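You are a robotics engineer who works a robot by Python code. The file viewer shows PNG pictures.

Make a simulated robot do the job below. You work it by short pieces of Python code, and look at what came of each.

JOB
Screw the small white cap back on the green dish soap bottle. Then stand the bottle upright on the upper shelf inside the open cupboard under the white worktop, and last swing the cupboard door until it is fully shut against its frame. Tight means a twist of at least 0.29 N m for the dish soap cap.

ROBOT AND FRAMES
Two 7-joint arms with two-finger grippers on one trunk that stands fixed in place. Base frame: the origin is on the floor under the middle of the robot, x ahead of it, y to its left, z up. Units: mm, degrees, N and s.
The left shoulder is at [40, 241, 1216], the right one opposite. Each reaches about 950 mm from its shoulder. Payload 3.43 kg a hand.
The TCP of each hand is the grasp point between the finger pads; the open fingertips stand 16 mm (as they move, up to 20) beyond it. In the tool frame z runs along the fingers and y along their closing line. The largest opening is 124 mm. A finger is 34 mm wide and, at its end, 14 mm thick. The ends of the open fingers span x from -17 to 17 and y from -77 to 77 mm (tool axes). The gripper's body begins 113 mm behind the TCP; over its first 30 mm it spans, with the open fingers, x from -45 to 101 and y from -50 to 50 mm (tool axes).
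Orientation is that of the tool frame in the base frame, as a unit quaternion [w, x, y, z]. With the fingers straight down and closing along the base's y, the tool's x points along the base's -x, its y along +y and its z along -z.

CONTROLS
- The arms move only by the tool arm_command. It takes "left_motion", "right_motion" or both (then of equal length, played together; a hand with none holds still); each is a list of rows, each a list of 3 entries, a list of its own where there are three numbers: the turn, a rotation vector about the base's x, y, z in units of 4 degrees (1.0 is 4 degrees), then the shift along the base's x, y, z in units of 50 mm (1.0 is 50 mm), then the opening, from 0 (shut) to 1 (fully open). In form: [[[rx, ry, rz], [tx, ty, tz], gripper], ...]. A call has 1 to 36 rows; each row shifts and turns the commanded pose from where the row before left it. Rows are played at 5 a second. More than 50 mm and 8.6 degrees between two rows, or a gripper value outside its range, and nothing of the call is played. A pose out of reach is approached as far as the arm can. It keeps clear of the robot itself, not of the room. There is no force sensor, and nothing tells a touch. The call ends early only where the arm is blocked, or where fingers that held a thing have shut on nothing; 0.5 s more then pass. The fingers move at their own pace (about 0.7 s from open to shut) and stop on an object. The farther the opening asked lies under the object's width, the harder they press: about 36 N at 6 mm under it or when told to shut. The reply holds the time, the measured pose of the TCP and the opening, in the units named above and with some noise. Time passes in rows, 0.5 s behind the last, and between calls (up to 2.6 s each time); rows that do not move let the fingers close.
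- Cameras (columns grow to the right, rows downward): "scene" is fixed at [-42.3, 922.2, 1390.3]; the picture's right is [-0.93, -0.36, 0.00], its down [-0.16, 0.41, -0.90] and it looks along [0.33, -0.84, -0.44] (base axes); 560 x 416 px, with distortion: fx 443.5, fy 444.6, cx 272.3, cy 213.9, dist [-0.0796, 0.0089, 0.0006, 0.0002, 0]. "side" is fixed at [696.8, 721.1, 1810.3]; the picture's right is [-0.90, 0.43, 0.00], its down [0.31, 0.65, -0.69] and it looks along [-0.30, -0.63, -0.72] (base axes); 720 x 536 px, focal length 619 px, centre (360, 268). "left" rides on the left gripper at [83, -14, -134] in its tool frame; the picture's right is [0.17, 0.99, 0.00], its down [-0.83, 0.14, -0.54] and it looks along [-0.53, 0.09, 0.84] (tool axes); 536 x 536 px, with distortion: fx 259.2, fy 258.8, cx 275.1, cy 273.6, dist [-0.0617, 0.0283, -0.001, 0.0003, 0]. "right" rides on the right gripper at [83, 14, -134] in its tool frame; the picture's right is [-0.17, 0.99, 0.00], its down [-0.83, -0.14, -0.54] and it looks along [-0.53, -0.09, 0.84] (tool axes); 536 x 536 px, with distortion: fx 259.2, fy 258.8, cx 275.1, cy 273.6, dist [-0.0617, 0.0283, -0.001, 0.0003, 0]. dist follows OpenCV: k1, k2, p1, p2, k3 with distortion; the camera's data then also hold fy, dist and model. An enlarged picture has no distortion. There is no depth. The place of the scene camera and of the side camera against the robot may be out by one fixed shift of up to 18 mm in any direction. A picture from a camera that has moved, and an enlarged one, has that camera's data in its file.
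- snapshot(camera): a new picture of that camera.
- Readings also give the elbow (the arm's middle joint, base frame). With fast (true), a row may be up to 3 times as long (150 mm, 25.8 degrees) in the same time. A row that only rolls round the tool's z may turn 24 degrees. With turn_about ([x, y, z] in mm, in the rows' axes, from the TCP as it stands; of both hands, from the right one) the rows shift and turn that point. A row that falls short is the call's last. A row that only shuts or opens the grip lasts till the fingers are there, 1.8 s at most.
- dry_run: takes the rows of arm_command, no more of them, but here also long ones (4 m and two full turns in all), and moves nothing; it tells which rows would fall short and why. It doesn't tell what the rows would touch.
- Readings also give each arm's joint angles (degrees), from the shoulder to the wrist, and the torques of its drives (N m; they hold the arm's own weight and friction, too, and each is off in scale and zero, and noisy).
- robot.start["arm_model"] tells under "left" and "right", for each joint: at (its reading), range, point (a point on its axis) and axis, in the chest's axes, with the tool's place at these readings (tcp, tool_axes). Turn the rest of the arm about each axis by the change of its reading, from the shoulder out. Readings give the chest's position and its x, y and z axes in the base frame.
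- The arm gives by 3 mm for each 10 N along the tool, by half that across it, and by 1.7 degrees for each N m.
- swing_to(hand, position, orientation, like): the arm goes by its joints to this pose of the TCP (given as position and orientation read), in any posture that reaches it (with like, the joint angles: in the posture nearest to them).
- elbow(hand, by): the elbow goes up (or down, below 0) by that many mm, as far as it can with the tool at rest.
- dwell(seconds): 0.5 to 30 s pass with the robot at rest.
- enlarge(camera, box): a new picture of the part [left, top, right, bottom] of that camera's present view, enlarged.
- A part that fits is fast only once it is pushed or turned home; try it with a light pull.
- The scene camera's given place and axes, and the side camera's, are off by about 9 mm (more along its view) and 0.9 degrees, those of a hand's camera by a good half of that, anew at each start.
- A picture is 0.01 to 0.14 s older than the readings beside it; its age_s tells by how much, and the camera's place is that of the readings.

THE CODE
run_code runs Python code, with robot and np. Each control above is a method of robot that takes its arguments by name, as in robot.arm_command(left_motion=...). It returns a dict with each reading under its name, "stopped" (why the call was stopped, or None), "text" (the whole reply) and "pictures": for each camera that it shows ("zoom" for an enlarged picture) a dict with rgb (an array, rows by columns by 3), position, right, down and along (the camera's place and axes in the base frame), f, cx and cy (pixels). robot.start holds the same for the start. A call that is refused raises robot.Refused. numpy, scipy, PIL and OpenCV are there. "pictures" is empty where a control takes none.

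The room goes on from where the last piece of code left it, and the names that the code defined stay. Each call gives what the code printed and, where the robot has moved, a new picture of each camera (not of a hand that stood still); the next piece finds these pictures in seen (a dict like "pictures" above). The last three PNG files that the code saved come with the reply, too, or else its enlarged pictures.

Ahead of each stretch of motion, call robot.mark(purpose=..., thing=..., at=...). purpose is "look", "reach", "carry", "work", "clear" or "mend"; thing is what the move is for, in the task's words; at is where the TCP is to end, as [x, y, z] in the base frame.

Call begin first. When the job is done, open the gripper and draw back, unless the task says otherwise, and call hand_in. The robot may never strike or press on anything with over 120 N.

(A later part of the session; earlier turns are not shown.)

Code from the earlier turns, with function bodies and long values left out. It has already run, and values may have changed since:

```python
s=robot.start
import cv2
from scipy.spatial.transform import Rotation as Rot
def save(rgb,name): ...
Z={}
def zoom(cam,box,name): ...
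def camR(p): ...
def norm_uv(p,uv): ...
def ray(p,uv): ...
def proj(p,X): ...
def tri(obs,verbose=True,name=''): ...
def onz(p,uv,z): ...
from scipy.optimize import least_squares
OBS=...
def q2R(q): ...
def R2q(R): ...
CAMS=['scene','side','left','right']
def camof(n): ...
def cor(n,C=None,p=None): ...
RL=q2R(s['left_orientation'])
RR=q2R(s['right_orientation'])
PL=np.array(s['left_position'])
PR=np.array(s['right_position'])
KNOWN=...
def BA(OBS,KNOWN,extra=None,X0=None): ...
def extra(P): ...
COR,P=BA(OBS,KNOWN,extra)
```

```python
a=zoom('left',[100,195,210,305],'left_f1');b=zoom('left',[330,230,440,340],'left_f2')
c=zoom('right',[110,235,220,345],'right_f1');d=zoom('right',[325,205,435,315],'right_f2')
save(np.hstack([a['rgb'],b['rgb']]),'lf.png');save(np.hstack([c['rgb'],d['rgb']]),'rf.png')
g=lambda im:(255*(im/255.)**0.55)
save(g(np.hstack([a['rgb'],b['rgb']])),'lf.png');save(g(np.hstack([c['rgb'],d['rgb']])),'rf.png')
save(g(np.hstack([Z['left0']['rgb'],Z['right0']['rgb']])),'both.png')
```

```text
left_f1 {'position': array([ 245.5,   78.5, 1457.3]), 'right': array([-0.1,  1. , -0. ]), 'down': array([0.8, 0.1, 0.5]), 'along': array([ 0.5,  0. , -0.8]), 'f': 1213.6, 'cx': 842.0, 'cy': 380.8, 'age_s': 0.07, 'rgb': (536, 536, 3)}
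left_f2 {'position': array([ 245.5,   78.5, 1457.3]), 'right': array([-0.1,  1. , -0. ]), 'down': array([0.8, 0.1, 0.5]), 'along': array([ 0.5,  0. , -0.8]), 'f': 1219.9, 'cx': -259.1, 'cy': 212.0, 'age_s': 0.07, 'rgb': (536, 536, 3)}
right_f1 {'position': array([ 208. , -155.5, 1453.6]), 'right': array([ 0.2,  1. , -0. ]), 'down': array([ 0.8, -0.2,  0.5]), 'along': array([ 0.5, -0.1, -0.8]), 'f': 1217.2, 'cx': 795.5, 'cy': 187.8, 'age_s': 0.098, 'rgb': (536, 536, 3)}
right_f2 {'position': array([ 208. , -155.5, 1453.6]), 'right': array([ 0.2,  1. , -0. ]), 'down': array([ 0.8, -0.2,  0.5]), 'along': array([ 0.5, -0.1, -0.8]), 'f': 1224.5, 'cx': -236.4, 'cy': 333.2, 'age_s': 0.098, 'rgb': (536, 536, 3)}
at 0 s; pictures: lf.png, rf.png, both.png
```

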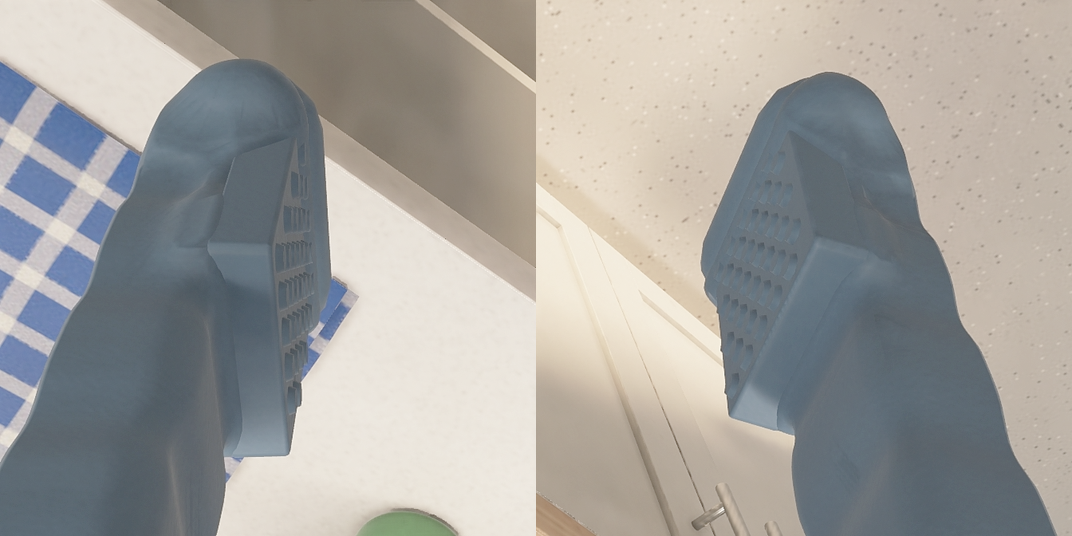

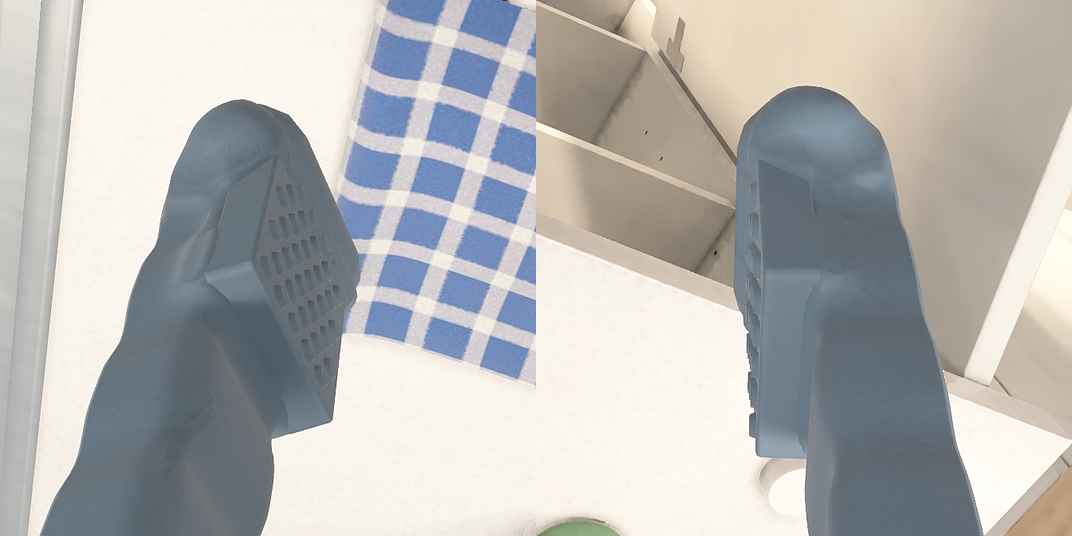

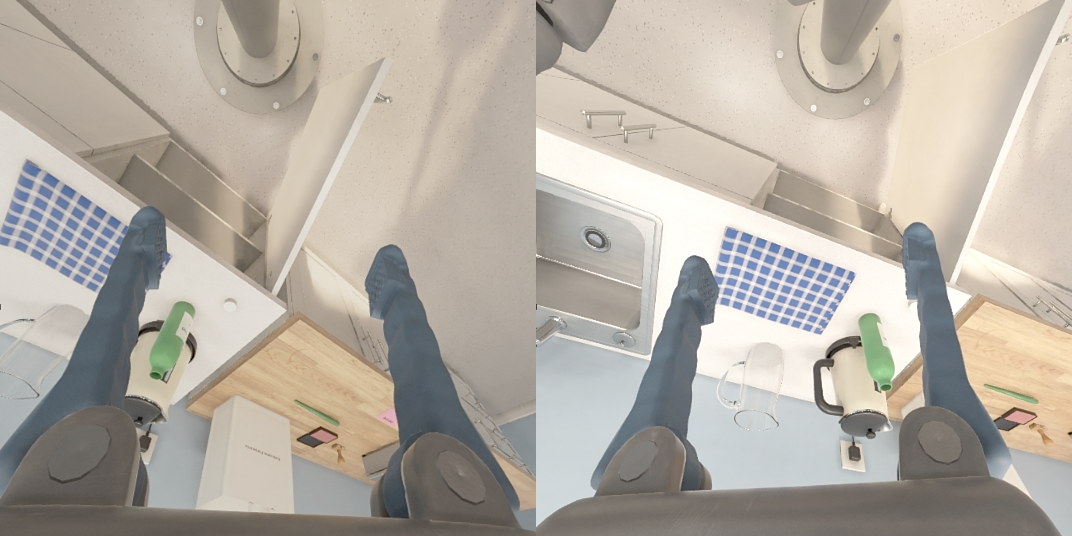

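```python
OBS['cloth05']=[OBS['cloth05'][0],OBS['cloth05'][2]]
HP={'left':(PL,RL),'right':(PR,RR)}
FOBS={'A':[('left_f1',(295,138),-1),('left_f2',(254,130),1),('right_f1',(277,156),-1),('right_f2',(221,160),1)],
'B':[('left_f1',(272,245),-1),('left_f2',(281,237),1),('right_f1',(253,262),-1),('right_f2',(227,270),1)],
'C':[('left_f1',(290,455),-1),('left_f2',(193,416),1),('right_f1',(332,420),-1),('right_f2',(222,456),1)],
'D':[('left0',(80,455),-1),('left0',(462,475),1),('right0',(101,461),-1),('right0',(403,441),1)]}
def BA(OBS,KNOWN,extra=None,show=None):
    names=list(OBS)
    x0=np.concatenate([np.concatenate([COR[c] for c in CAMS])]+[tri([(cor(n),uv) for n,uv in OBS[k]],False) for k in names]+[[12,63,5,12,63,-20,-12,63,-20,20,40,-110]])
    def unpack(x): return {c:x[6*i:6*i+6] for i,c in enumerate(CAMS)},{k:x[24+3*i:27+3*i] for i,k in enumerate(names)},dict(zip('ABCD',x[-12:].reshape(4,3)))
    def f(x):
        C,P,F=unpack(x); r=[]; cache={}
        def g(n):
            if n not in cache: cache[n]=cor(n,C)
            return cache[n]
        for k in names:
            for n,uv in OBS[k]:
                p=g(n); d=np.linalg.norm(P[k]-p['position'])
                sig=np.hypot(1.0,0.4*p['f']/d)
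                r+=list((proj(p,P[k])[0]-uv)/sig)
        for k in FOBS:
            for n,uv,sg in FOBS[k]:
                p=g(n); P0,R0=HP[camof(n)]; X=P0+R0@(F[k]*[1,sg,1])
                r+=list((proj(p,X)[0]-uv)/3.)
        r+=[(F['B'][0]+F['C'][0])/.2,(F['B'][1]-F['C'][1])/.2,(F['B'][2]-F['C'][2])/.2,(F['B'][1]-63)/1.,(F['A'][1]-63)/1.,(F['A'][0]-F['B'][0])/1.]
        for n,uv,X,sg in KNOWN:
            p=g(n); r+=list((proj(p,X)[0]-uv)*np.linalg.norm(X-p['position'])/p['f']/sg)
        for c in CAMS:
            r+=list(C[c][:3]/(0.6 if c[0]=='s' else 0.4))+list(C[c][3:]/(np.array([10,10,15]) if c[0]=='s' else np.array([3.2,3.2,7])))
        if extra: r+=extra(P)
        return np.array(r)
    sol=least_squares(f,x0,loss='soft_l1',f_scale=2.)
    C,P,F=unpack(sol.x); cov=np.linalg.inv(sol.jac.T@sol.jac); sd=np.sqrt(np.diag(cov)); Cs,Ps,_=unpack(sd)
    for c in CAMS: print(c,np.round(C[c],2).tolist(),np.round(Cs[c],2).tolist())
    for k in names:
        if show is None or k in show: print(k,P[k],'sd',Ps[k],'px',np.array([np.linalg.norm(proj(cor(n,C),P[k])[0]-uv) for n,uv in OBS[k]]))
    for n,uv,X,sg in KNOWN: print(n,proj(cor(n,C),X)[0]-uv)
    for k in FOBS: print(k,F[k],np.array([np.linalg.norm(proj(cor(n,C),HP[camof(n)][0]+HP[camof(n)][1]@(F[k]*[1,sg,1]))[0]-uv) for n,uv,sg in FOBS[k]]))
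    return C,P
COR,P=BA(OBS,KNOWN,extra)
def T(obs,name=''): return tri([(cor(n),uv) for n,uv in obs],name=name)
def OZ(n,uv,z): return onz(cor(n),uv,z)
```

```text
scene [-0.98, 0.06, -0.14, 4.38, 10.76, 8.71] [0.14, 0.13, 0.12, 2.46, 3.37, 4.37]
side [0.08, 0.29, -0.23, 8.27, 8.15, 1.96] [0.12, 0.1, 0.12, 2.22, 2.51, 4.31]
left [0.21, 0.64, 0.04, -0.32, 2.2, 13.31] [0.08, 0.1, 0.08, 0.3, 1.33, 1.47]
right [0.05, -0.44, -0.29, 4.36, -2.41, 2.56] [0.08, 0.09, 0.07, 0.33, 1.4, 1.53]
mouth [ 731.7 -119.  1118.9] sd [2.5 1.  1.8] px [0.5 0.2 0.8 0.5]
cap [697.8   6.5 925. ] sd [2.5 1.1 2.2] px [0.3 0.2 0.4]
wt_corner [710.5 157.8 908.5] sd [2.6 1.3 2.2] px [0.8 0.3 0.7 0.7]
wt_corner_lo [710.8 158.  879.9] sd [2.6 1.3 2.3] px [0.8 0.5 0.4]
door_tip_out [156.4 282.9 874.3] sd [1.  1.4 2.9] px [0.3 0.8 0.6]
door_tip_in [152.1 268.  875.3] sd [1.  1.3 2.9] px [0.2 0.2 0.2]
handle_top [210.3 308.7 839. ] sd [1.1 1.6 2.8] px [0.4 0.4 0.9 0.4]
shelf_r [ 412.1 -368.3  522.4] sd [2.1 2.2 4.7] px [0.8 0.1 0.8 0.4]
cloth1 [ 565.8 -130.4  909.7] sd [2.  1.  2.3] px [0.3 0.8 0.6]
cloth00 [ 412.4 -381.5  916.8] sd [1.7 1.8 2.7] px [0.4 0.7 0.6]
cloth05 [ 547.3 -486.8  916.6] sd [2.3 2.7 3. ] px [0.8 0.6]
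cloth80 [ 574.8 -163.3  916.6] sd [2.1 1.1 2.3] px [0. 0.]
cloth84 [ 681.3 -246.8  913.9] sd [2.6 1.5 2.4] px [0.1 0.1]
cloth50 [ 515.  -245.7  913.9] sd [1.9 1.3 2.5] px [1.  1.1 1.6]
cloth55 [ 649.  -351.4  913.2] sd [2.5 1.7 2.5] px [1.  1.  1.5]
floor_r [ 401.6 -364.9  162.1] sd [2.5 3.1 8. ] px [0.3 0.3 0.2]
boltA [ -32.4 -242.2   51.9] sd [1.1 1.6 7.6] px [1.  0.1 0.7]
boltB [ 194.1 -149.6   52. ] sd [1.8 1.7 7.5] px [0.2 0.3 0.1]
boltC [226.9  92.8  52. ] sd [1.7 1.5 7.7] px [0.2 0.1]
boltD [ 32.8 243.   51.8] sd [1.2 1.6 7.5] px [0.5 0.2 0.3]
side_f [-1.5  2.1]
side_f [-2.5  1.5]
side_f [-3.8  2.5]
side_f [-4.2  0.9]
A [13.1 64.1  8.9] [1.8 1.7 0.6 0.9]
B [ 12.8  57.5 -16.1] [1.1 0.9 1.  1.4]
C [-12.8  57.5 -16.1] [1.5 0.4 1.1 1.3]
D [  15.7   38.7 -102.3] [2.5 2.4 0.5 0.7]
at 0 s; pictures: none, as the robot has not moved
```

```python
a=zoom('side',[335,55,425,145],'side_f2')
save(g(a['rgb']),'side_f2.png')
im=cv2.resize(g(a['rgb'])[170:380,270:440].astype(np.uint8),None,fx=4,fy=4,interpolation=cv2.INTER_CUBIC); save(im,'tip.png')
```

```text
side_f2 {'position': array([ 696.8,  721.1, 1810.3]), 'right': array([-0.9,  0.4,  0. ]), 'down': array([ 0.3,  0.7, -0.7]), 'along': array([-0.3, -0.6, -0.7]), 'f': 3684.3, 'cx': 240.9, 'cy': 1268.5, 'age_s': 0.088, 'rgb': (536, 720, 3)}
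at 0 s; pictures: side_f2.png, tip.png
```

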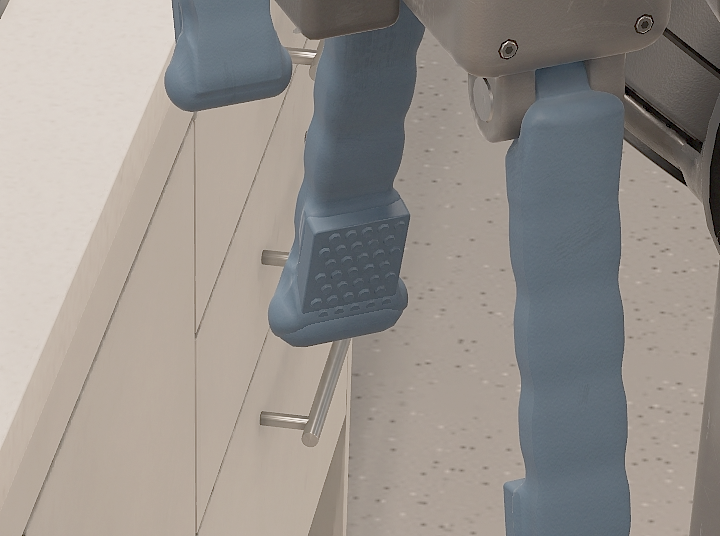

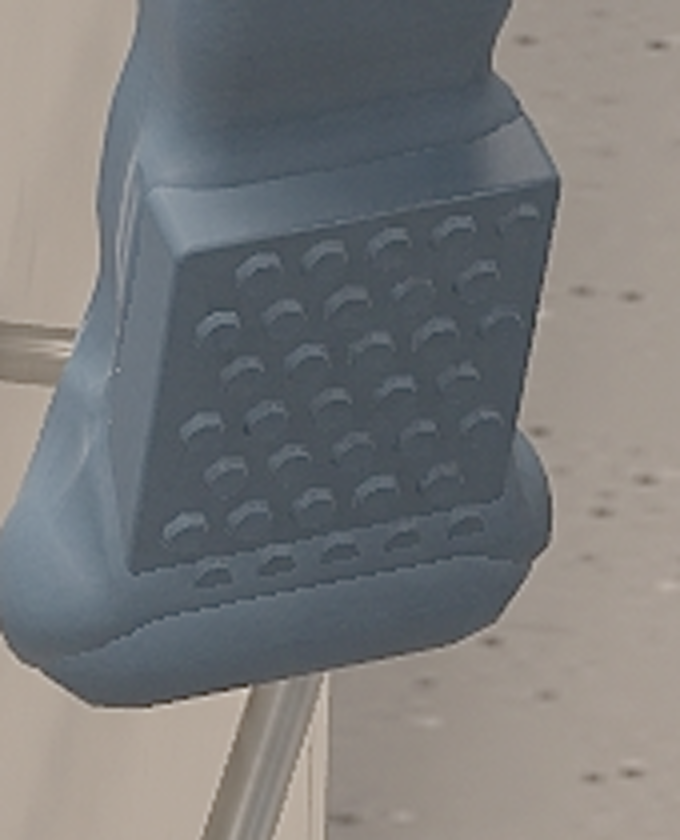

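```python
def BA(OBS,KNOWN,extra=None,show=None):
    names=list(OBS)
    x0=np.concatenate([np.concatenate([COR[c] for c in CAMS])]+[tri([(cor(n),uv) for n,uv in OBS[k]],False) for k in names]+[[13,64,9,13,58,-16,-13,58,-16,16,39,-102]])
    def unpack(x): return {c:x[6*i:6*i+6] for i,c in enumerate(CAMS)},{k:x[24+3*i:27+3*i] for i,k in enumerate(names)},dict(zip('ABCD',x[-12:].reshape(4,3)))
    def f(x):
        C,P,F=unpack(x); r=[]; cache={}
        def g(n):
            if n not in cache: cache[n]=cor(n,C)
            return cache[n]
        for k in names:
            for n,uv in OBS[k]:
                p=g(n); d=np.linalg.norm(P[k]-p['position'])
                sig=np.hypot(1.0,0.4*p['f']/d)
                r+=list((proj(p,P[k])[0]-uv)/sig)
        for k in FOBS:
            for n,uv,sg in FOBS[k]:
                p=g(n); P0,R0=HP[camof(n)]; X=P0+R0@(F[k]*[1,sg,1])
                r+=list((proj(p,X)[0]-uv)/2.)
        r+=[(F['B'][0]+F['C'][0])/.2,(F['B'][1]-F['C'][1])/.2,(F['B'][2]-F['C'][2])/.2,((F['B'][1]+F['A'][1])/2-62)/3.,(F['A'][0]-F['B'][0])/.5]
        for n,uv,X,sg in KNOWN:
            p=g(n); r+=list((proj(p,X)[0]-uv)*np.linalg.norm(X-p['position'])/p['f']/sg)
        for c in CAMS:
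            r+=list(C[c][:3]/(0.6 if c[0]=='s' else 0.4))+list(C[c][3:]/(np.array([10,10,15]) if c[0]=='s' else np.array([3.2,3.2,7])))
        if extra: r+=extra(P)
        return np.array(r)
    sol=least_squares(f,x0,loss='soft_l1',f_scale=2.)
    C,P,F=unpack(sol.x); cov=np.linalg.inv(sol.jac.T@sol.jac); sd=np.sqrt(np.diag(cov)); Cs,Ps,_=unpack(sd)
    for c in CAMS: print(c,np.round(C[c],2).tolist(),np.round(Cs[c],2).tolist())
    for k in names:
        if show is None or k in show: print(k,P[k],'sd',Ps[k],'px',np.array([np.linalg.norm(proj(cor(n,C),P[k])[0]-uv) for n,uv in OBS[k]]))
    for n,uv,X,sg in KNOWN: print(n,proj(cor(n,C),X)[0]-uv)
    for k in FOBS: print(k,F[k],np.array([np.linalg.norm(proj(cor(n,C),HP[camof(n)][0]+HP[camof(n)][1]@(F[k]*[1,sg,1]))[0]-uv) for n,uv,sg in FOBS[k]]))
    return C,P
COR,P=BA(OBS,KNOWN,extra,show=['mouth','cap','wt_corner','wt_corner_lo','shelf_r','door_tip_out','door_tip_in','handle_top','boltA'])
zw=P['wt_corner'][2]; zs=P['shelf_r'][2]; zd=P['door_tip_out'][2]
print('wt edge',OZ('side_c',(386,0),zw),OZ('side_cl',(530,535),zw),OZ('right_cl',(536,166),zw),OZ('right_cl',(112,0),zw),OZ('left_cl',(208,0),zw),OZ('left_h',(0,232),zw),OZ('right0',(0,126),zw))
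print('shelf l',OZ('left_h',(168,170),zs),'back',OZ('scene_e',(133,143),zs))
print('hinge top',OZ('left_h',(209,345),zd),OZ('left_h',(229,360),zd),OZ('side_c',(216,441),zd),OZ('side_c',(222,420),zd),OZ('scene_h',(316,208),zd),OZ('scene_h',(343,199),zd))
print('neighbour door corner',T([('side_cl',(665,346)),('scene_e',(375,151)),('left_c',(52,85))]))
print('kettle switch',T([('side_b',(205,257)),('right_b',(124,246))]))
print('kettle knob',T([('side0',(8,218)),('scene0',(118.5,77.5)),('right0',(335,434.5))]))
```

```text
scene [-0.99, 0.1, -0.14, 3.12, 10.79, 8.42] [0.14, 0.11, 0.12, 2.34, 3.36, 4.33]
side [0.09, 0.33, -0.21, 7.1, 8.66, 1.35] [0.12, 0.1, 0.11, 2.16, 2.56, 4.33]
left [0.23, 0.62, 0.07, -0.29, 2.94, 13.66] [0.09, 0.08, 0.06, 0.24, 1.47, 1.49]
right [0.09, -0.44, -0.28, 4.35, -1.57, 3.09] [0.08, 0.08, 0.06, 0.29, 1.57, 1.57]
mouth [ 732.4 -119.3 1118.7] sd [2.5 0.9 1.8] px [0.5 0.3 0.7 0.5]
cap [698.4   6.3 924.8] sd [2.6 1.  2.2] px [0.3 0.2 0.4]
wt_corner [711.3 157.6 908.3] sd [2.7 1.2 2.2] px [0.8 0.3 0.7 0.7]
wt_corner_lo [711.6 157.8 879.6] sd [2.7 1.2 2.3] px [0.8 0.5 0.4]
door_tip_out [157.1 283.2 874.2] sd [1.1 1.4 2.9] px [0.4 0.7 0.6]
door_tip_in [152.8 268.3 875.1] sd [1.  1.3 2.9] px [0.2 0.2 0.2]
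handle_top [210.9 308.9 838.8] sd [1.1 1.6 2.7] px [0.3 0.4 1.  0.4]
shelf_r [ 412.4 -368.5  522.1] sd [2.  2.2 4.7] px [0.8 0.1 0.8 0.5]
boltA [ -32.5 -242.2   51.4] sd [1.1 1.6 7.5] px [1.1 0.1 0.7]
side_f [-0.2  1.5]
side_f [-1.4  1.2]
side_f [-3.   2.3]
side_f [-3.5  0.8]
A [12.6 63.9  8.3] [1.2 1.2 0.6 0.2]
B [ 12.6  56.9 -17.3] [0.3 0.7 0.7 0.6]
C [-12.6  56.9 -17.3] [1.  0.4 1.1 1.6]
D [  15.4   38.4 -102.6] [2.5 2.3 0.3 0.7]
wt edge [ 409.  -251.3  908.3] [536.7 -86.5 908.3] [522.  -98.8 908.3] [ 336.8 -348.1  908.3] [ 352.1 -327.7  908.3] [588.   -7.9 908.3] [ 103.8 -661.8  908.3]
shelf l [746.9  82.3 522.1] back [ 838.2 -684.9  522.1]
hinge top [679.8 114.6 874.2] [690.4 128.1 874.2] [689.6 128.3 874.2] [680.5 112.6 874.2] [691.1 126.3 874.2] [685.  112.6 874.2]
 [ 373.7 -368.9  732.1] res [0.6 0.4 0.7]
neighbour door corner [ 373.7 -368.9  732.1]
 [ 789.9 -175.1  944.9] res [2.4 2.4]
kettle switch [ 789.9 -175.1  944.9]
 [ 876.  -173.3 1146.5] res [3.  1.1 2.1]
kettle knob [ 876.  -173.3 1146.5]
at 0 s; pictures: none, as the robot has not moved
```

```python
W0=P['wt_corner'].copy(); W0[2]=0
U=np.array([607.5,819.4,0]);U/=np.linalg.norm(U); N=np.array([U[1],-U[0],0]); EZ=np.array([0,0,1.])
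def un(X): X=np.array(X,float); return np.array([(X-W0)@U,(X-W0)@N,X[2]])
def xy(u,n,z): return W0+u*U+n*N+z*EZ
def circ(c,r,R=np.eye(3),n=48):
    t=np.linspace(0,2*np.pi,n); return np.array(c)+(R@np.stack([r*np.cos(t),r*np.sin(t),0*t])).T
def overlay(n,curves,scale=1,gam=1.0,p=None):
    p=cor(n) if p is None else p
    im=(255*(p['rgb']/255.)**gam).astype(np.uint8); im=cv2.resize(im,None,fx=scale,fy=scale,interpolation=cv2.INTER_CUBIC)
    for c in curves:
        uv=proj(p,c)*scale-0.5
        cv2.polylines(im,[np.round(uv*16).astype(np.int32)],False,(255,0,0),1,cv2.LINE_AA,4)
    return im
m=P['mouth'];cp=P['cap']
cv=[circ(m,14),circ([m[0],m[1],zw+5],30),circ([m[0],m[1],zw+155],30),circ(cp,16.5),circ([cp[0],cp[1],zw],16.5),circ([876,-173,zw+22],88)]
save(overlay('side_b',cv,1.5),'o1.png');save(overlay('scene_b',cv,2),'o2.png');save(np.hstack([overlay('left_b',cv),overlay('right_b',cv)]),'o3.png')
```

```text
at 0 s; pictures: o1.png, o2.png, o3.png
```

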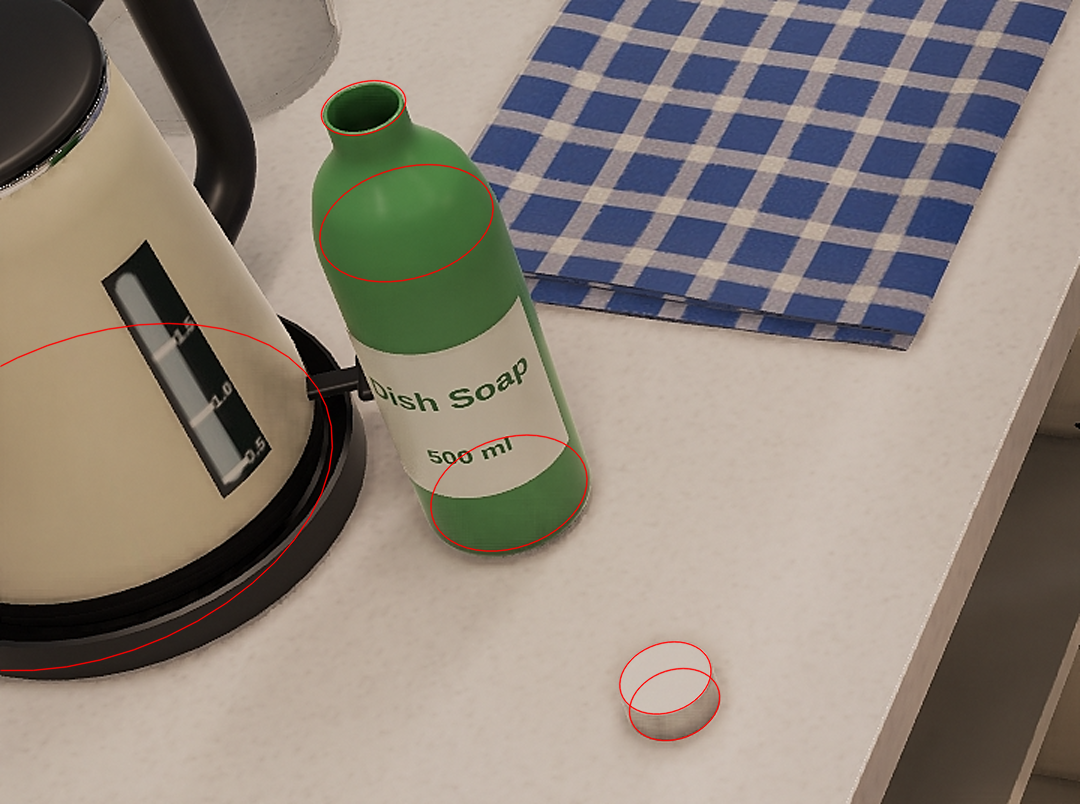

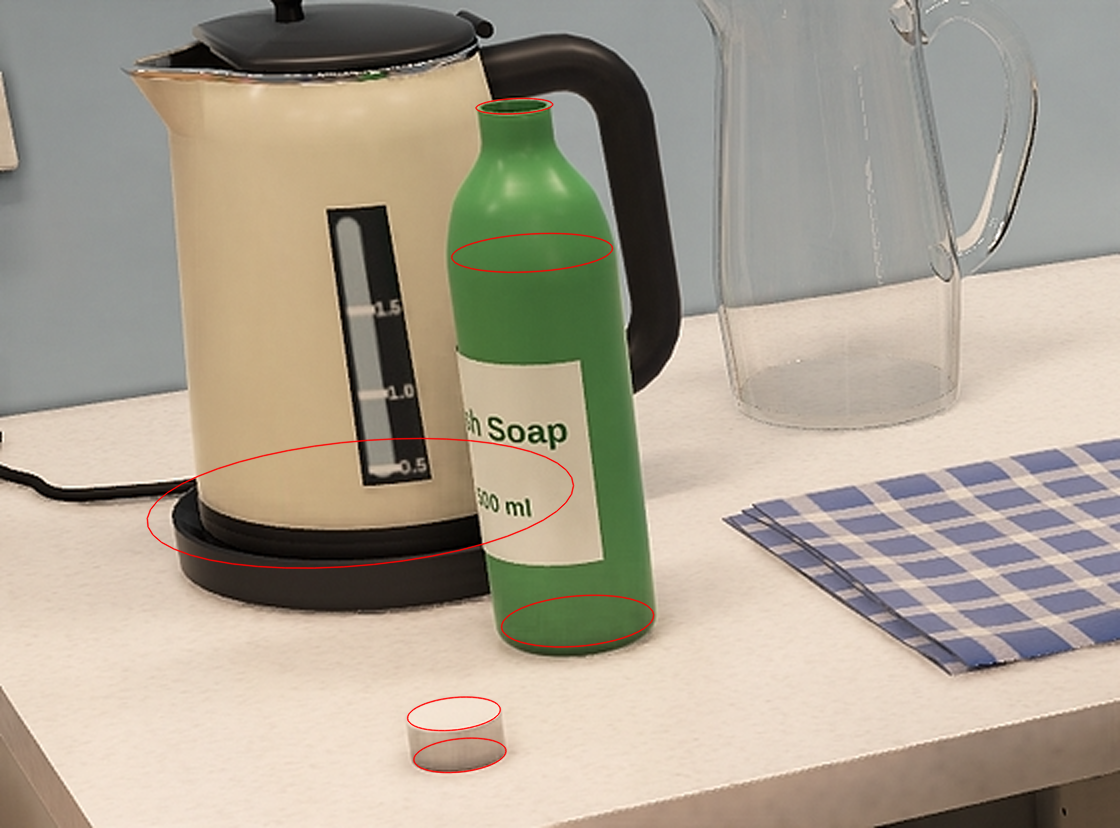

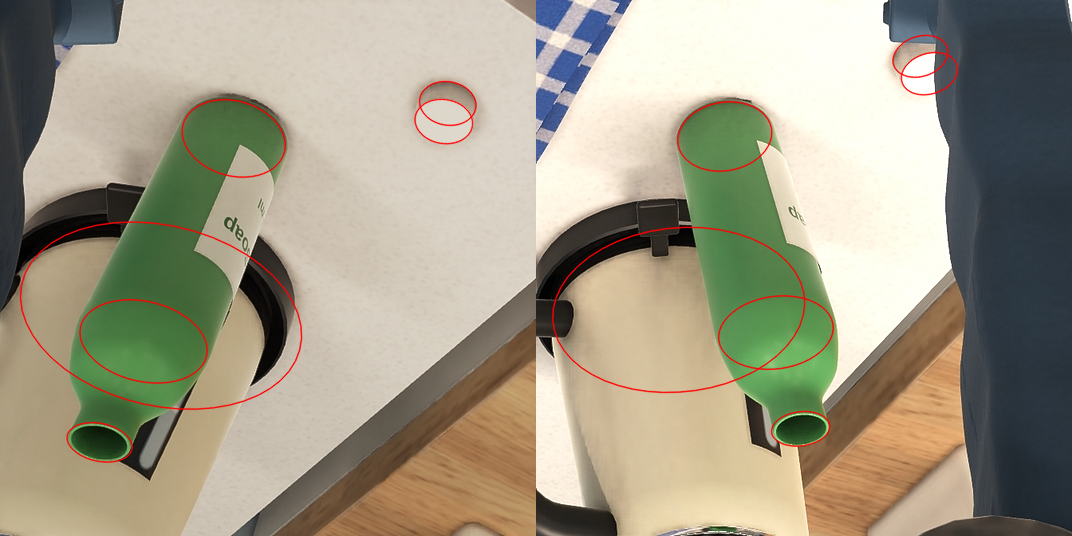

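```python
AM=s['arm_model']; CH=np.array([0,0,1215.6])
def rv(a,deg): a=np.array(a,float); return Rot.from_rotvec(a/np.linalg.norm(a)*np.radians(deg)).as_matrix()
def orth(R): U_,_,V=np.linalg.svd(R); return U_@V
def FK(h,q):
    M=AM[h]; R=np.eye(3); t=np.zeros(3); pts=[];axs=[]
    for i in range(7):
        p=np.array(M['point'][i]);a=np.array(M['axis'][i]); a/=np.linalg.norm(a)
        pts.append(R@p+t+CH); axs.append(R@a)
        Ri=rv(a,q[i]-M['at'][i]); t=t+R@(p-Ri@p); R=R@Ri
    return R@np.array(M['tcp'])+t+CH, R@orth(np.array(M['tool_axes']).T), np.array(pts), np.array(axs)
def JAC(h,q):
    p,R,pts,axs=FK(h,q); return np.vstack([np.cross(axs,p-pts).T,axs.T])
def IK(h,p,R,q0,it=100,center=0.0):
    q=np.array(q0,float); rg=np.array(AM[h]['range'])
    for _ in range(it):
        p1,R1,pts,axs=FK(h,q); e=np.concatenate([p-p1,200*Rot.from_matrix(R@R1.T).as_rotvec()])
        if np.linalg.norm(e)<0.05 and center==0: break
        J=np.vstack([np.cross(axs,p1-pts).T,200*axs.T]); Ji=J.T@np.linalg.inv(J@J.T+25*np.eye(6))
        dq=np.degrees(Ji@e)
        if center:
            x=(q-rg.mean(1))/(np.ptp(rg,axis=1)/2); dq+=(np.eye(7)-np.linalg.pinv(J)@J)@(-center*x**5)
        dq*=min(1,12/np.abs(dq).max()); q=np.clip(q+dq,rg[:,0],rg[:,1])
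    return q,np.linalg.norm(e)
qL=np.array(s['left_joint angles']);qR=np.array(s['right_joint angles'])
print(FK('left',qL)[0],FK('right',qR)[0])
for e in (2,10,20,30,40):
    q=qL.copy();q[3]=e;pts=FK('left',q)[2];print(e,np.linalg.norm(pts[5]-pts[1]))
def ori(yaw,pitch,roll=0):
    # z along heading yaw, pitched down; x up-ish at roll 0
    z=rv(EZ,yaw)@np.array([np.cos(np.radians(pitch)),0,-np.sin(np.radians(pitch))]); y=rv(EZ,yaw)@np.array([0,-1.,0])
    return np.stack([np.cross(y,z),y,z],1)@rv(EZ,roll)
def rows_from(p0,R0,poses):
    rows=[]
    for p,R,gp in poses:
        rows.append([(np.degrees(Rot.from_matrix(R@R0.T).as_rotvec())/4).tolist(),((np.array(p)-p0)/50).tolist(),float(gp)]); p0,R0=np.array(p),R
    return rows
r=robot.dry_run(left_motion=rows_from(PL,RL,[(np.array([698,6,1000]),RL,.5),(np.array([698,6,930]),RL,.5)]))
print({k:v for k,v in r.items() if k!='pictures'})
r=robot.dry_run(right_motion=rows_from(PR,RR,[(np.array([732,-119,1030]),ori(-5,25,180),1)]))
print(r['text'])
print(FK('left',np.zeros(7)))
```

```text
[ 329.4   85.3 1323.2] [ 290.4 -177.9 1318.9]
2 699.9203067136148
10 701.7312822749096
20 699.1988528380157
30 691.357387933212
40 678.2669910168329
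{'stopped': None, 'text': 'left hand would fall short: row 1, 2 (row 1: joint 7 at its end (1 is at the shoulder); short by 54.0 mm and 0.0 degrees; another posture of the arm reaches the last pose)', 'left hand would fall short': 'row 1, 2 (row 1: joint 7 at its end (1 is at the shoulder); short by 54.0 mm and 0.0 degrees; another posture of the arm reaches the last pose)'}
every row is in reach
(array([ 39.7, 241.3, 271.7]), array([[-1., -0., -0.],
       [-0.,  1.,  0.],
       [ 0.,  0., -1.]]), array([[  40. ,  168.3, 1215.6],
       [  40. ,  241.2, 1215.6],
       [  40. ,  241.2, 1105.7],
       [  71.2,  241.3,  849.3],
       [  39.9,  241.3,  742.9],
       [  39.8,  241.2,  516.7],
       [  39.7,  241.3,  461.7]]), array([[ 0. , -1. ,  0. ],
       [ 1. ,  0. ,  0. ],
       [ 0. ,  0. ,  1. ],
       [ 0. , -1. , -0. ],
       [ 0. , -0. ,  1. ],
       [ 0. , -0.9,  0.5],
       [ 0. , -0. ,  1. ]]))
at 0 s; pictures: scene, side
```

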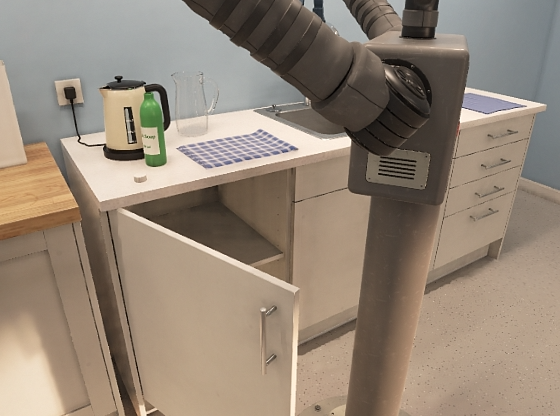

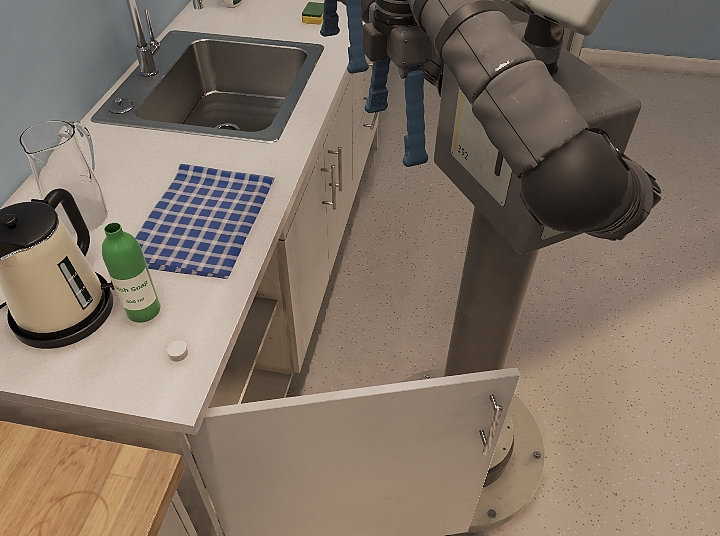

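```python
def elbow_family(h,p,R,q0,n=24,step=7):
    out=[]
    q,e=IK(h,p,R,q0); out.append(q)
    for sg in(1,-1):
        qq=q.copy(); prev=None
        for i in range(n):
            J=JAC(h,qq); v=np.linalg.svd(J)[2][-1]
            if prev is None: v=v*np.sign(v[2])*sg
            elif v@prev<0: v=-v
            prev=v; q2,e=IK(h,p,R,qq+v*step*2)
            if e>0.5 or np.linalg.norm(q2-qq)<step: break
            qq=q2; out.append(qq) if sg>0 else out.insert(0,qq)
    return out
B0=np.array([732.4,-119.3,zw])
for roll in(0,):
  for nm,p,R in [('grasp',B0+[0,0,125],ori(0,20,roll)),('screw',np.array([470,-30,960]),ori(10,20,roll)),('shelf',xy(-400,155,zs+125),ori(-36.5,20,roll))]:
    print(nm,roll)
    for q in elbow_family('right',p,R,[40,40,-50,90,-60,70,0])[::2]:
        pts=FK('right',q)[2]; print('  ',q.round(),'elbow',pts[3].round(),un(pts[3]).round())
```

```text
grasp 0
   [ 121.    8. -147.  103. -164.   64.  126.] elbow [ 367. -276. 1381.] [-553.  -19. 1381.]
screw 0
   [ 128.  -23. -147.  138. -164.  102.  158.] elbow [ 318.  -83. 1397.] [-427. -173. 1397.]
shelf 0
   [  68.   -2. -147.   67. -164.   96.  133.] elbow [ 369. -214. 1054.] [-503.  -53. 1054.]
at 0 s; pictures: none, as the robot has not moved
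```

```python
rng=np.random.default_rng(0)
def allsol(h,p,R,n=60,sign=None):
    rg=np.array(AM[h]['range']); out=[]
    for i in range(n):
        q0=rng.uniform(rg[:,0],rg[:,1])*0.8
        if sign: q0[5]=abs(q0[5])*sign
        q,e=IK(h,p,R,q0,it=50)
        if e<0.5 and (sign is None or q[5]*sign>0): out.append(q)
    out.sort(key=lambda q:(q[5]>0,q[2])); res=[]
    for q in out:
        if not res or np.abs(q-res[-1]).max()>12: res.append(q)
    return res
for nm,p,R in [('grasp',B0+[0,0,125],ori(0,20,0)),('screw',np.array([470,-30,960]),ori(10,20,0)),('shelf',xy(-400,155,zs+125),ori(-36.5,20,0))]:
    print(nm)
    for q in allsol('right',p,R):
        pts=FK('right',q)[2]; print('  ',q.round(),'elbow',pts[3].round(),un(pts[3]).round())
```

```text
grasp
   [ 116.   16. -143.  102.   38.  -68.  -28.] elbow [ 373. -321. 1350.] [-586.   13. 1350.]
   [  90.   32. -106.  102.   35.  -79.  -59.] elbow [ 366. -411. 1208.] [-662.   61. 1208.]
   [ 72.  33. -82. 102.  30. -82. -75.] elbow [ 349. -416. 1120.] [-677.   51. 1120.]
   [ 62.  31. -69. 102.  27. -84. -85.] elbow [ 335. -405. 1069.] [-676.   33. 1069.]
   [  44.   20.  -44.  102.   19.  -83. -107.] elbow [ 301. -348.  980.] [-651.  -28.  980.]
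   [  28.  -23.    1.  102.    0.  -69. -168.] elbow [225. -99. 932.] [-496. -238.  932.]
   [ 69.  33. -78. 102. 162.  83.  54.] elbow [ 345. -414. 1104.] [-677.   46. 1104.]
   [ 44.  20. -44. 102. 152.  83.  25.] elbow [ 301. -348.  980.] [-651.  -28.  980.]
   [ 31.  -2. -18. 102. 144.  77.  -3.] elbow [ 254. -219.  917.] [-575. -143.  917.]
   [ 28. -21.  -1. 102. 142.  70. -23.] elbow [ 227. -111.  927.] [-504. -229.  927.]
screw
   [ 104.    4. -140.  137.   56. -127.    9.] elbow [ 402. -246. 1280.] [-508.   -8. 1280.]
   [  81.   23. -119.  137.   42. -130.  -22.] elbow [ 381. -358. 1143.] [-611.   42. 1143.]
   [  71.   27. -110.  137.   34. -127.  -34.] elbow [ 357. -380. 1093.] [-643.   36. 1093.]
   [  59.   29.  -99.  137.   27. -123.  -48.] elbow [ 325. -394. 1040.] [-674.   18. 1040.]
   [  42.   30.  -82.  137.   15. -115.  -68.] elbow [ 265. -395.  969.] [-710.  -30.  969.]
   [  26.   26.  -68.  137.    6. -106.  -87.] elbow [ 202. -375.  914.] [-731.  -92.  914.]
   [  10.   17.  -52.  137.   -3.  -93. -109.] elbow [ 119. -325.  866.] [-740. -189.  866.]
   [   2.   10.  -45.  137.   -6.  -86. -122.] elbow [  74. -285.  852.] [-735. -248.  852.]
   [ -10.   -4.  -35.  137.   -9.  -73. -146.] elbow [   0. -197.  853.] [-708. -360.  853.]
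   [ 39.  29. -80. 137. 119. 114.  34.] elbow [ 256. -393.  960.] [-713.  -37.  960.]
   [ 12.  19. -55. 137. 121.  95.  17.] elbow [ 133. -334.  872.] [-740. -172.  872.]
   [-13.  -9. -32. 137. 133.  69. -11.] elbow [ -17. -169.  860.] [-696. -391.  860.]
shelf
   [  64.    5. -147.   65.   54. -101.    7.] elbow [ 356. -259. 1029.] [-546.  -37. 1029.]
   [  54.   15. -122.   65.   34. -105.   -6.] elbow [ 320. -312.  988.] [-610.  -35.  988.]
   [  44.   19. -101.   65.   18. -103.  -18.] elbow [ 281. -332.  953.] [-649.  -54.  953.]
   [ 21.  15. -56.  65. -22. -86. -46.] elbow [ 184. -309.  884.] [-689. -146.  884.]
   [ 14.   8. -39.  65. -39. -76. -57.] elbow [ 149. -275.  866.] [-682. -194.  866.]
   [ 10.   2. -26.  65. -53. -67. -64.] elbow [ 128. -240.  859.] [-667. -232.  859.]
   [  6. -13.  -1.  65. -81. -47. -73.] elbow [ 108. -160.  864.] [-614. -295.  864.]
   [  7. -20.  12.  65. -99. -37. -73.] elbow [ 111. -120.  876.] [-580. -317.  876.]
   [ 40.  19. -94.  65. 129. 102.  94.] elbow [ 266. -334.  941.] [-660.  -65.  941.]
   [ 28.  18. -72.  65. 115.  94.  87.] elbow [ 217. -327.  905.] [-684. -109.  905.]
   [ 10.   3. -28.  65.  92.  68.  80.] elbow [ 131. -245.  859.] [-669. -226.  859.]
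   [  6. -17.   6.  65.  68.  42.  85.] elbow [ 109. -138.  870.] [-596. -308.  870.]
at 0 s; pictures: none, as the robot has not moved
```

```python
CAP=np.array([698.4,6.3,zw])
def down(hx):  # fingers down, tool x heading hx
    x=rv(EZ,hx)@[1.,0,0]; z=-EZ; return np.stack([x,np.cross(z,x),z],1)
for nm,p,R in [('cap',CAP+[0,0,22],ori(-19.6,87,0)),('screw',np.array([580,-94,1135]),down(-20))]:
    print(nm)
    for q in allsol('left',p,R,80):
        pts=FK('left',q)[2]; print('  ',q.round(),'elbow',pts[3].round(),un(pts[3]).round())
Rg=ori(0,20,0); pre=B0+[0,0,125]-130*Rg[:,2]; print(pre)
sols=allsol('right',pre,Rg,40,-1)
for q in sols: print(q.round(),FK('right',q)[2][3].round())
qt,e=IK('right',pre,Rg,[60,30,-75,125,20,-100,-80]); print(qt,e)
for t in np.linspace(0,1,11):
    p,R,pts,_=FK('right',qR+(qt-qR)*t); print(round(t,1),p.round(),pts[5].round(),pts[3].round())
```

```text
cap
   [  82.   -4.  -76.   33.  107. -108. -129.] elbow [ 401.  184. 1175.] [-163. -265. 1175.]
   [  78.   -6.  -59.   33.   94. -114. -128.] elbow [ 397.  176. 1155.] [-173. -264. 1155.]
   [  71.  -13.  -28.   33.   66. -124. -130.] elbow [ 385.  147. 1129.] [-204. -256. 1129.]
   [  69.  -20.   -1.   33.   38. -126. -137.] elbow [ 373.  114. 1124.] [-237. -246. 1124.]
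   [  94.   -5. -117.   34.  -92.   90.  -11.] elbow [ 402.  179. 1227.] [-167. -261. 1227.]
   [  90.   -4. -101.   34. -111.   97.  -12.] elbow [ 403.  185. 1207.] [-161. -264. 1207.]
   [  83.   -4.  -79.   33. -139.  107.  -17.] elbow [ 401.  185. 1178.] [-163. -265. 1178.]
   [  80.   -5.  -67.   33. -152.  111.  -20.] elbow [ 399.  181. 1164.] [-167. -265. 1164.]
   [  77.   -6.  -58.   33. -164.  115.  -24.] elbow [ 396.  175. 1153.] [-174. -264. 1153.]
   [ 72. -12. -32.  33. 164. 123. -35.] elbow [ 386.  151. 1131.] [-199. -257. 1131.]
screw
   [ 116.   -8. -109.   52.  159. -109. -110.] elbow [ 368.  163. 1363.] [-200. -280. 1363.]
   [ 108.   -6.  -91.   52.  148. -122.  -99.] elbow [ 384.  171. 1324.] [-184. -271. 1324.]
   [ 101.   -7.  -78.   52.  141. -133.  -91.] elbow [ 392.  168. 1292.] [-182. -263. 1292.]
   [  94.   -9.  -63.   52.  137. -149.  -80.] elbow [ 395.  155. 1256.] [-190. -253. 1256.]
   [  90.  -12.  -53.   52.  140. -164.  -69.] elbow [ 394.  142. 1235.] [-202. -246. 1235.]
   [ 131.  -19. -147.   52.  -42.   93.  -10.] elbow [ 315.  106. 1419.] [-278. -288. 1419.]
   [ 121.  -10. -120.   52.  -77.  103.   -1.] elbow [ 354.  152. 1385.] [-217. -284. 1385.]
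   [ 116.   -8. -110.   52.  -90.  109.   -0.] elbow [ 366.  163. 1365.] [-201. -280. 1365.]
   [ 112.   -7. -100.   52. -103.  115.   -1.] elbow [ 376.  169. 1345.] [-190. -276. 1345.]
   [ 104.   -6.  -83.   52. -128.  128.   -6.] elbow [ 390.  170. 1304.] [-182. -266. 1304.]
   [  98.   -8.  -71.   52. -149.  140.  -14.] elbow [ 394.  163. 1275.] [-184. -258. 1275.]
   [  95.   -9.  -65.   52. -161.  147.  -20.] elbow [ 395.  157. 1260.] [-189. -254. 1260.]
[ 610.2 -119.3 1077.7]
[ 107.   34. -118.  128.   48.  -99.  -38.] [ 349. -425. 1292.]
[  89.   39.  -99.  128.   46. -105.  -50.] [ 344. -448. 1207.]
[  68.   38.  -76.  128.   42. -109.  -66.] [ 327. -445. 1109.]
[  55.   34.  -61.  128.   38. -111.  -78.] [ 309. -425. 1045.]
[  42.   26.  -46.  128.   32. -110.  -93.] [ 283. -382.  979.]
[  34.   17.  -36.  128.   26. -108. -106.] [ 259. -332.  934.]
[  18.  -18.  -12.  128.    6.  -93. -154.] [ 177. -121.  896.]
[  57.    35.1  -63.5  127.7   38.6 -110.5  -75.6] 0.0029473000210357755
0.0 [ 290. -178. 1319.] [ 290. -178. 1564.] [ 256. -470. 1406.]
0.1 [ 317. -118. 1289.] [ 322. -170. 1528.] [ 280. -466. 1379.]
0.2 [ 319.  -42. 1278.] [ 349. -163. 1489.] [ 302. -462. 1349.]
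0.3 [ 311.   29. 1299.] [ 371. -156. 1448.] [ 319. -458. 1316.]
0.4 [ 320.   78. 1345.] [ 388. -149. 1406.] [ 332. -454. 1281.]
0.5 [ 365.   98. 1393.] [ 399. -143. 1363.] [ 341. -450. 1244.]
0.6 [ 443.   87. 1410.] [ 404. -137. 1320.] [ 345. -446. 1206.]
0.7 [ 533.   53. 1376.] [ 405. -132. 1278.] [ 344. -442. 1168.]
0.8 [ 602.    2. 1292.] [ 401. -127. 1237.] [ 339. -438. 1130.]
0.9 [ 628.  -58. 1182.] [ 393. -123. 1198.] [ 328. -433. 1092.]
1.0 [ 610. -119. 1078.] [ 380. -119. 1162.] [ 312. -429. 1055.]
at 0 s; pictures: none, as the robot has not moved
```

```python
from scipy.optimize import minimize
HPTS=np.array([[x,y,z] for x,y,z in [(17,77,16),(-17,77,16),(17,-77,16),(-17,-77,16),(0,65,-50),(0,-65,-50),(101,50,-113),(101,-50,-113),(-45,50,-113),(-45,-50,-113),(101,50,-160),(101,-50,-160),(-60,50,-170),(-60,-50,-170),(0,50,-245),(0,-50,-245),(50,0,-245),(-50,0,-245)]],float)
LP=PL+HPTS@RL.T
Rg=ori(8,20,0); G=B0+[0,0,125]; pre=G-90*Rg[:,2]
def evalsw(qt,verbose=False):
    ps=[];Rs=[];cl=1e9
    for t in np.linspace(0,1,11):
        p,R,pts,_=FK('right',qR+(qt-qR)*t); ps.append(p);Rs.append(R)
        H=p+HPTS@R.T; cl=min(cl,np.linalg.norm(H[:,None]-LP[None],axis=2).min())
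        if verbose: print(round(t,1),p.round(),np.round(R[:,2],2).tolist(),np.round(R[:,0],2).tolist(),pts[3].round())
    ps=np.array(ps); d=ps[-1]-ps[0]; tt=np.clip((ps-ps[0])@d/(d@d),0,1); dev=np.linalg.norm(ps-ps[0]-tt[:,None]*d,axis=1).max()
    L=np.linalg.norm(np.diff(ps,axis=0),axis=1).sum()+np.linalg.norm(pre-ps[-1])
    A=sum(np.degrees(Rot.from_matrix(b@a.T).magnitude()) for a,b in zip(Rs,Rs[1:]+[Rg]))
    db=np.linalg.norm((ps-B0)[:,:2],axis=1).min()
    if verbose: print('L',L,'A',A,'dev',dev,'cl',cl,'db',db)
    return L+1.5*A+10*max(0,dev-140)+10*max(0,80-cl)+10*max(0,qt[5]+55)+10*max(0,150-db)+10*max(0,ps[-1,2]-30-ps[:,2].min())
res=minimize(evalsw,[85,60,-85,120,40,-55,-60],method='Powell',bounds=[(a+8,b-8) for a,b in AM['right']['range']],options=dict(maxfev=900))
res=minimize(evalsw,[85,60,-85,120,40,-55,-60],method='Nelder-Mead',options=dict(maxfev=900))
print(res.x,res.fun); evalsw(res.x,True)
```

```text
[-10.7 142.7   4.7 164.1   3.3 -65.2 -86.1] 841.3551577822246
0.0 [ 290. -178. 1319.] [0.0, 0.0, -1.0] [-1.0, 0.08, 0.0] [ 256. -470. 1406.]
0.1 [ 319. -177. 1278.] [-0.01, 0.28, -0.96] [-1.0, 0.0, 0.01] [ 253. -518. 1332.]
0.2 [ 333. -167. 1254.] [0.01, 0.55, -0.83] [-1.0, 0.03, 0.01] [ 222. -556. 1270.]
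0.3 [ 342. -161. 1248.] [0.07, 0.76, -0.65] [-0.99, 0.13, 0.04] [ 170. -585. 1230.]
0.4 [ 352. -161. 1256.] [0.2, 0.87, -0.45] [-0.96, 0.27, 0.11] [ 109. -602. 1220.]
0.5 [ 367. -167. 1267.] [0.36, 0.89, -0.29] [-0.88, 0.42, 0.2] [  52. -608. 1239.]
0.6 [ 385. -175. 1272.] [0.52, 0.83, -0.19] [-0.77, 0.56, 0.3] [  11. -601. 1284.]
0.7 [ 404. -180. 1267.] [0.67, 0.73, -0.15] [-0.64, 0.67, 0.38] [  -4. -583. 1345.]
0.8 [ 419. -180. 1247.] [0.78, 0.61, -0.16] [-0.5, 0.76, 0.42] [  12. -552. 1410.]
0.9 [ 423. -175. 1215.] [0.84, 0.5, -0.2] [-0.39, 0.83, 0.41] [  57. -511. 1464.]
1.0 [ 413. -162. 1176.] [0.87, 0.42, -0.25] [-0.32, 0.88, 0.36] [ 125. -461. 1498.]
L 527.9548086951227 A 208.93356605806798 dev 54.021766667251676 cl 105.33020065738299 db 314.13749517447616
at 0 s; pictures: none, as the robot has not moved
```

```python
rgR=np.array(AM['right']['range'])
def cost(qt):
    e=FK('right',qt)[2][3]
    return evalsw(qt)+30*np.maximum(0,qt-rgR[:,1]+8).sum()+30*np.maximum(0,rgR[:,0]+8-qt).sum()+3*max(0,e[2]-1120)+3*max(0,1040-e[2])
res=minimize(cost,[65,60,-65,125,40,-60,-80],method='Nelder-Mead',options=dict(maxfev=900))
print(res.x,res.fun); evalsw(res.x,True)
```

```text
[  53.6   59.8  -67.5  136.    40.8  -34.6 -115.5] 2129.0874079156283
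0.0 [ 290. -178. 1319.] [0.0, 0.0, -1.0] [-1.0, 0.08, 0.0] [ 256. -470. 1406.]
0.1 [ 297. -148. 1283.] [-0.11, 0.15, -0.98] [-0.99, -0.11, 0.1] [ 273. -479. 1372.]
0.2 [ 288. -108. 1258.] [-0.27, 0.34, -0.9] [-0.95, -0.25, 0.19] [ 285. -487. 1337.]
0.3 [ 273.  -65. 1254.] [-0.41, 0.55, -0.73] [-0.9, -0.33, 0.27] [ 292. -495. 1302.]
0.4 [ 267.  -27. 1270.] [-0.5, 0.73, -0.47] [-0.86, -0.36, 0.36] [ 294. -502. 1267.]
0.5 [ 283.    1. 1295.] [-0.47, 0.87, -0.17] [-0.8, -0.34, 0.49] [ 291. -510. 1233.]
0.6 [ 325.   16. 1311.] [-0.3, 0.95, 0.08] [-0.7, -0.28, 0.65] [ 283. -517. 1201.]
0.7 [ 386.   17. 1299.] [-0.03, 0.97, 0.22] [-0.53, -0.21, 0.82] [ 271. -524. 1171.]
0.8 [ 448.    4. 1248.] [0.26, 0.95, 0.19] [-0.28, -0.12, 0.95] [ 255. -531. 1144.]
0.9 [ 489.  -19. 1161.] [0.49, 0.87, 0.0] [0.04, -0.02, 1.0] [ 237. -537. 1121.]
1.0 [ 490.  -52. 1051.] [0.58, 0.76, -0.3] [0.38, 0.07, 0.92] [ 216. -543. 1101.]
L 806.0320876107238 A 243.92526705364122 dev 173.27587944696302 cl 37.92309934824807 db 251.72102333248074
at 0 s; pictures: none, as the robot has not moved
```

```python
Rg=ori(10,20,0); pre=G-110*Rg[:,2]
qpre,e=IK('right',pre,Rg,[62,40,-68,125,38,-100,-75]); print(pre,qpre,e,FK('right',qpre)[2][3],un(FK('right',qpre)[2][3]))
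def ev2(qm,verbose=False):
    ps=[];Rs=[];cl=1e9
    qs=[qR+(qm-qR)*t for t in np.linspace(0,1,7)]+[qm+(qpre-qm)*t for t in np.linspace(0,1,7)[1:]]
    for q in qs:
        p,R,pts,_=FK('right',q); ps.append(p);Rs.append(R)
        H=p+HPTS@R.T; cl=min(cl,np.linalg.norm(H[:,None]-LP[None],axis=2).min())
        if verbose: print(p.round(),np.round(R[:,2],2).tolist(),np.round(R[:,0],2).tolist(),pts[3].round())
    ps=np.array(ps); L=np.linalg.norm(np.diff(ps,axis=0),axis=1).sum()
    A=sum(np.degrees(Rot.from_matrix(b@a.T).magnitude()) for a,b in zip(Rs,Rs[1:]))
    db=np.linalg.norm((ps-B0)[:,:2],axis=1).min()
    if verbose: print('L',L,'A',A,'cl',cl,'db',db)
    return L+1.5*A+10*max(0,90-cl)+10*max(0,100-db)+30*np.maximum(0,qm-rgR[:,1]+10).sum()+0.3*(np.abs(qm-qR).sum()+np.abs(qm-qpre).sum())
res=minimize(ev2,[95,65,-80,122,-30,20,-110],method='Nelder-Mead',options=dict(maxfev=700))
qm=res.x;print(qm); ev2(qm,True)
```

```text
[ 630.6 -137.2 1070.9] [ 63.5  46.6 -70.3 126.   35.1 -83.8 -85. ] 0.0003663060286657378 [ 289.3 -487.  1103.3] [-769.2   44.9 1103.3]
[  81.5   80.9  -92.7  127.3  -22.9   16.4 -102.3]
[ 290. -178. 1319.] [0.0, 0.0, -1.0] [-1.0, 0.08, 0.0] [ 256. -470. 1406.]
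[ 324. -166. 1267.] [-0.09, 0.2, -0.98] [-0.99, 0.04, 0.1] [ 258. -500. 1359.]
[ 342. -140. 1224.] [-0.18, 0.45, -0.88] [-0.97, 0.06, 0.23] [ 250. -527. 1313.]
[ 359. -112. 1198.] [-0.21, 0.7, -0.68] [-0.9, 0.13, 0.41] [ 231. -550. 1273.]
[ 391.  -99. 1182.] [-0.1, 0.89, -0.44] [-0.76, 0.22, 0.61] [ 202. -570. 1239.]
[ 440. -115. 1158.] [0.15, 0.96, -0.24] [-0.51, 0.28, 0.81] [ 167. -586. 1215.]
[ 491. -168. 1107.] [0.48, 0.86, -0.18] [-0.17, 0.29, 0.94] [ 127. -598. 1201.]
[ 538. -153. 1124.] [0.61, 0.78, -0.11] [-0.13, 0.24, 0.96] [ 161. -587. 1192.]
[ 577. -145. 1132.] [0.73, 0.68, -0.07] [-0.07, 0.18, 0.98] [ 193. -573. 1179.]
[ 607. -141. 1129.] [0.83, 0.55, -0.09] [0.01, 0.13, 0.99] [ 222. -556. 1163.]
[ 627. -140. 1116.] [0.9, 0.42, -0.14] [0.11, 0.09, 0.99] [ 248. -536. 1145.]
[ 634. -139. 1095.] [0.93, 0.28, -0.23] [0.22, 0.07, 0.97] [ 271. -513. 1125.]
[ 631. -137. 1071.] [0.93, 0.16, -0.34] [0.34, 0.06, 0.94] [ 289. -487. 1103.]
L 536.6084317865154 A 190.98941352944155 cl 90.00040197159392 db 100.06196065141738
at 0 s; pictures: none, as the robot has not moved
```

```python
fb=OZ('side0',(149,73),zw+3); print('tap',fb,un(fb),OZ('right0',(22,322),zw+3))
print('jug',OZ('right0',(232,357),zw),OZ('scene0',(192,131),zw))
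for dn in(0,100,200):
    X=fb-N*dn+[0,0,300]; print(X,proj(cor('scene0'),X),proj(cor('right0'),X),proj(cor('side0'),X))
zoom('scene',[260,0,420,120],'scene_t');zoom('side',[100,0,340,150],'side_t');
```

```text
tap [  533.3 -1003.5   911.3] [-1038.8   548.5   911.3] [  530.9 -1006.8   911.3]
jug [ 814.7 -447.4  908.3] [ 808.9 -456.4  908.3]
[  533.3 -1003.5  1211.3] [[309.9  34.5]] [[-139.2  442.7]] [[120.5 -36.8]]
[ 452.9 -944.  1211.3] [[324.5  36.5]] [[-169.2  416.2]] [[157.8 -33.6]]
[ 372.6 -884.4 1211.3] [[340.4  38.6]] [[-211.5  382.4]] [[195.7 -30.3]]
scene_t {'position': array([ -42.3,  922.2, 1390.3]), 'right': array([-0.9, -0.4,  0. ]), 'down': array([-0.2,  0.4, -0.9]), 'along': array([ 0.3, -0.8, -0.4]), 'f': 1460.1, 'cx': 50.4, 'cy': 723.0, 'age_s': 0.089, 'rgb': (414, 560, 3)}
side_t {'position': array([ 696.8,  721.1, 1810.3]), 'right': array([-0.9,  0.4,  0. ]), 'down': array([ 0.3,  0.7, -0.7]), 'along': array([-0.3, -0.6, -0.7]), 'f': 1855.9, 'cx': 780.0, 'cy': 804.0, 'age_s': 0.088, 'rgb': (536, 720, 3)}
at 0 s; pictures: scene_t.png, side_t.png
```

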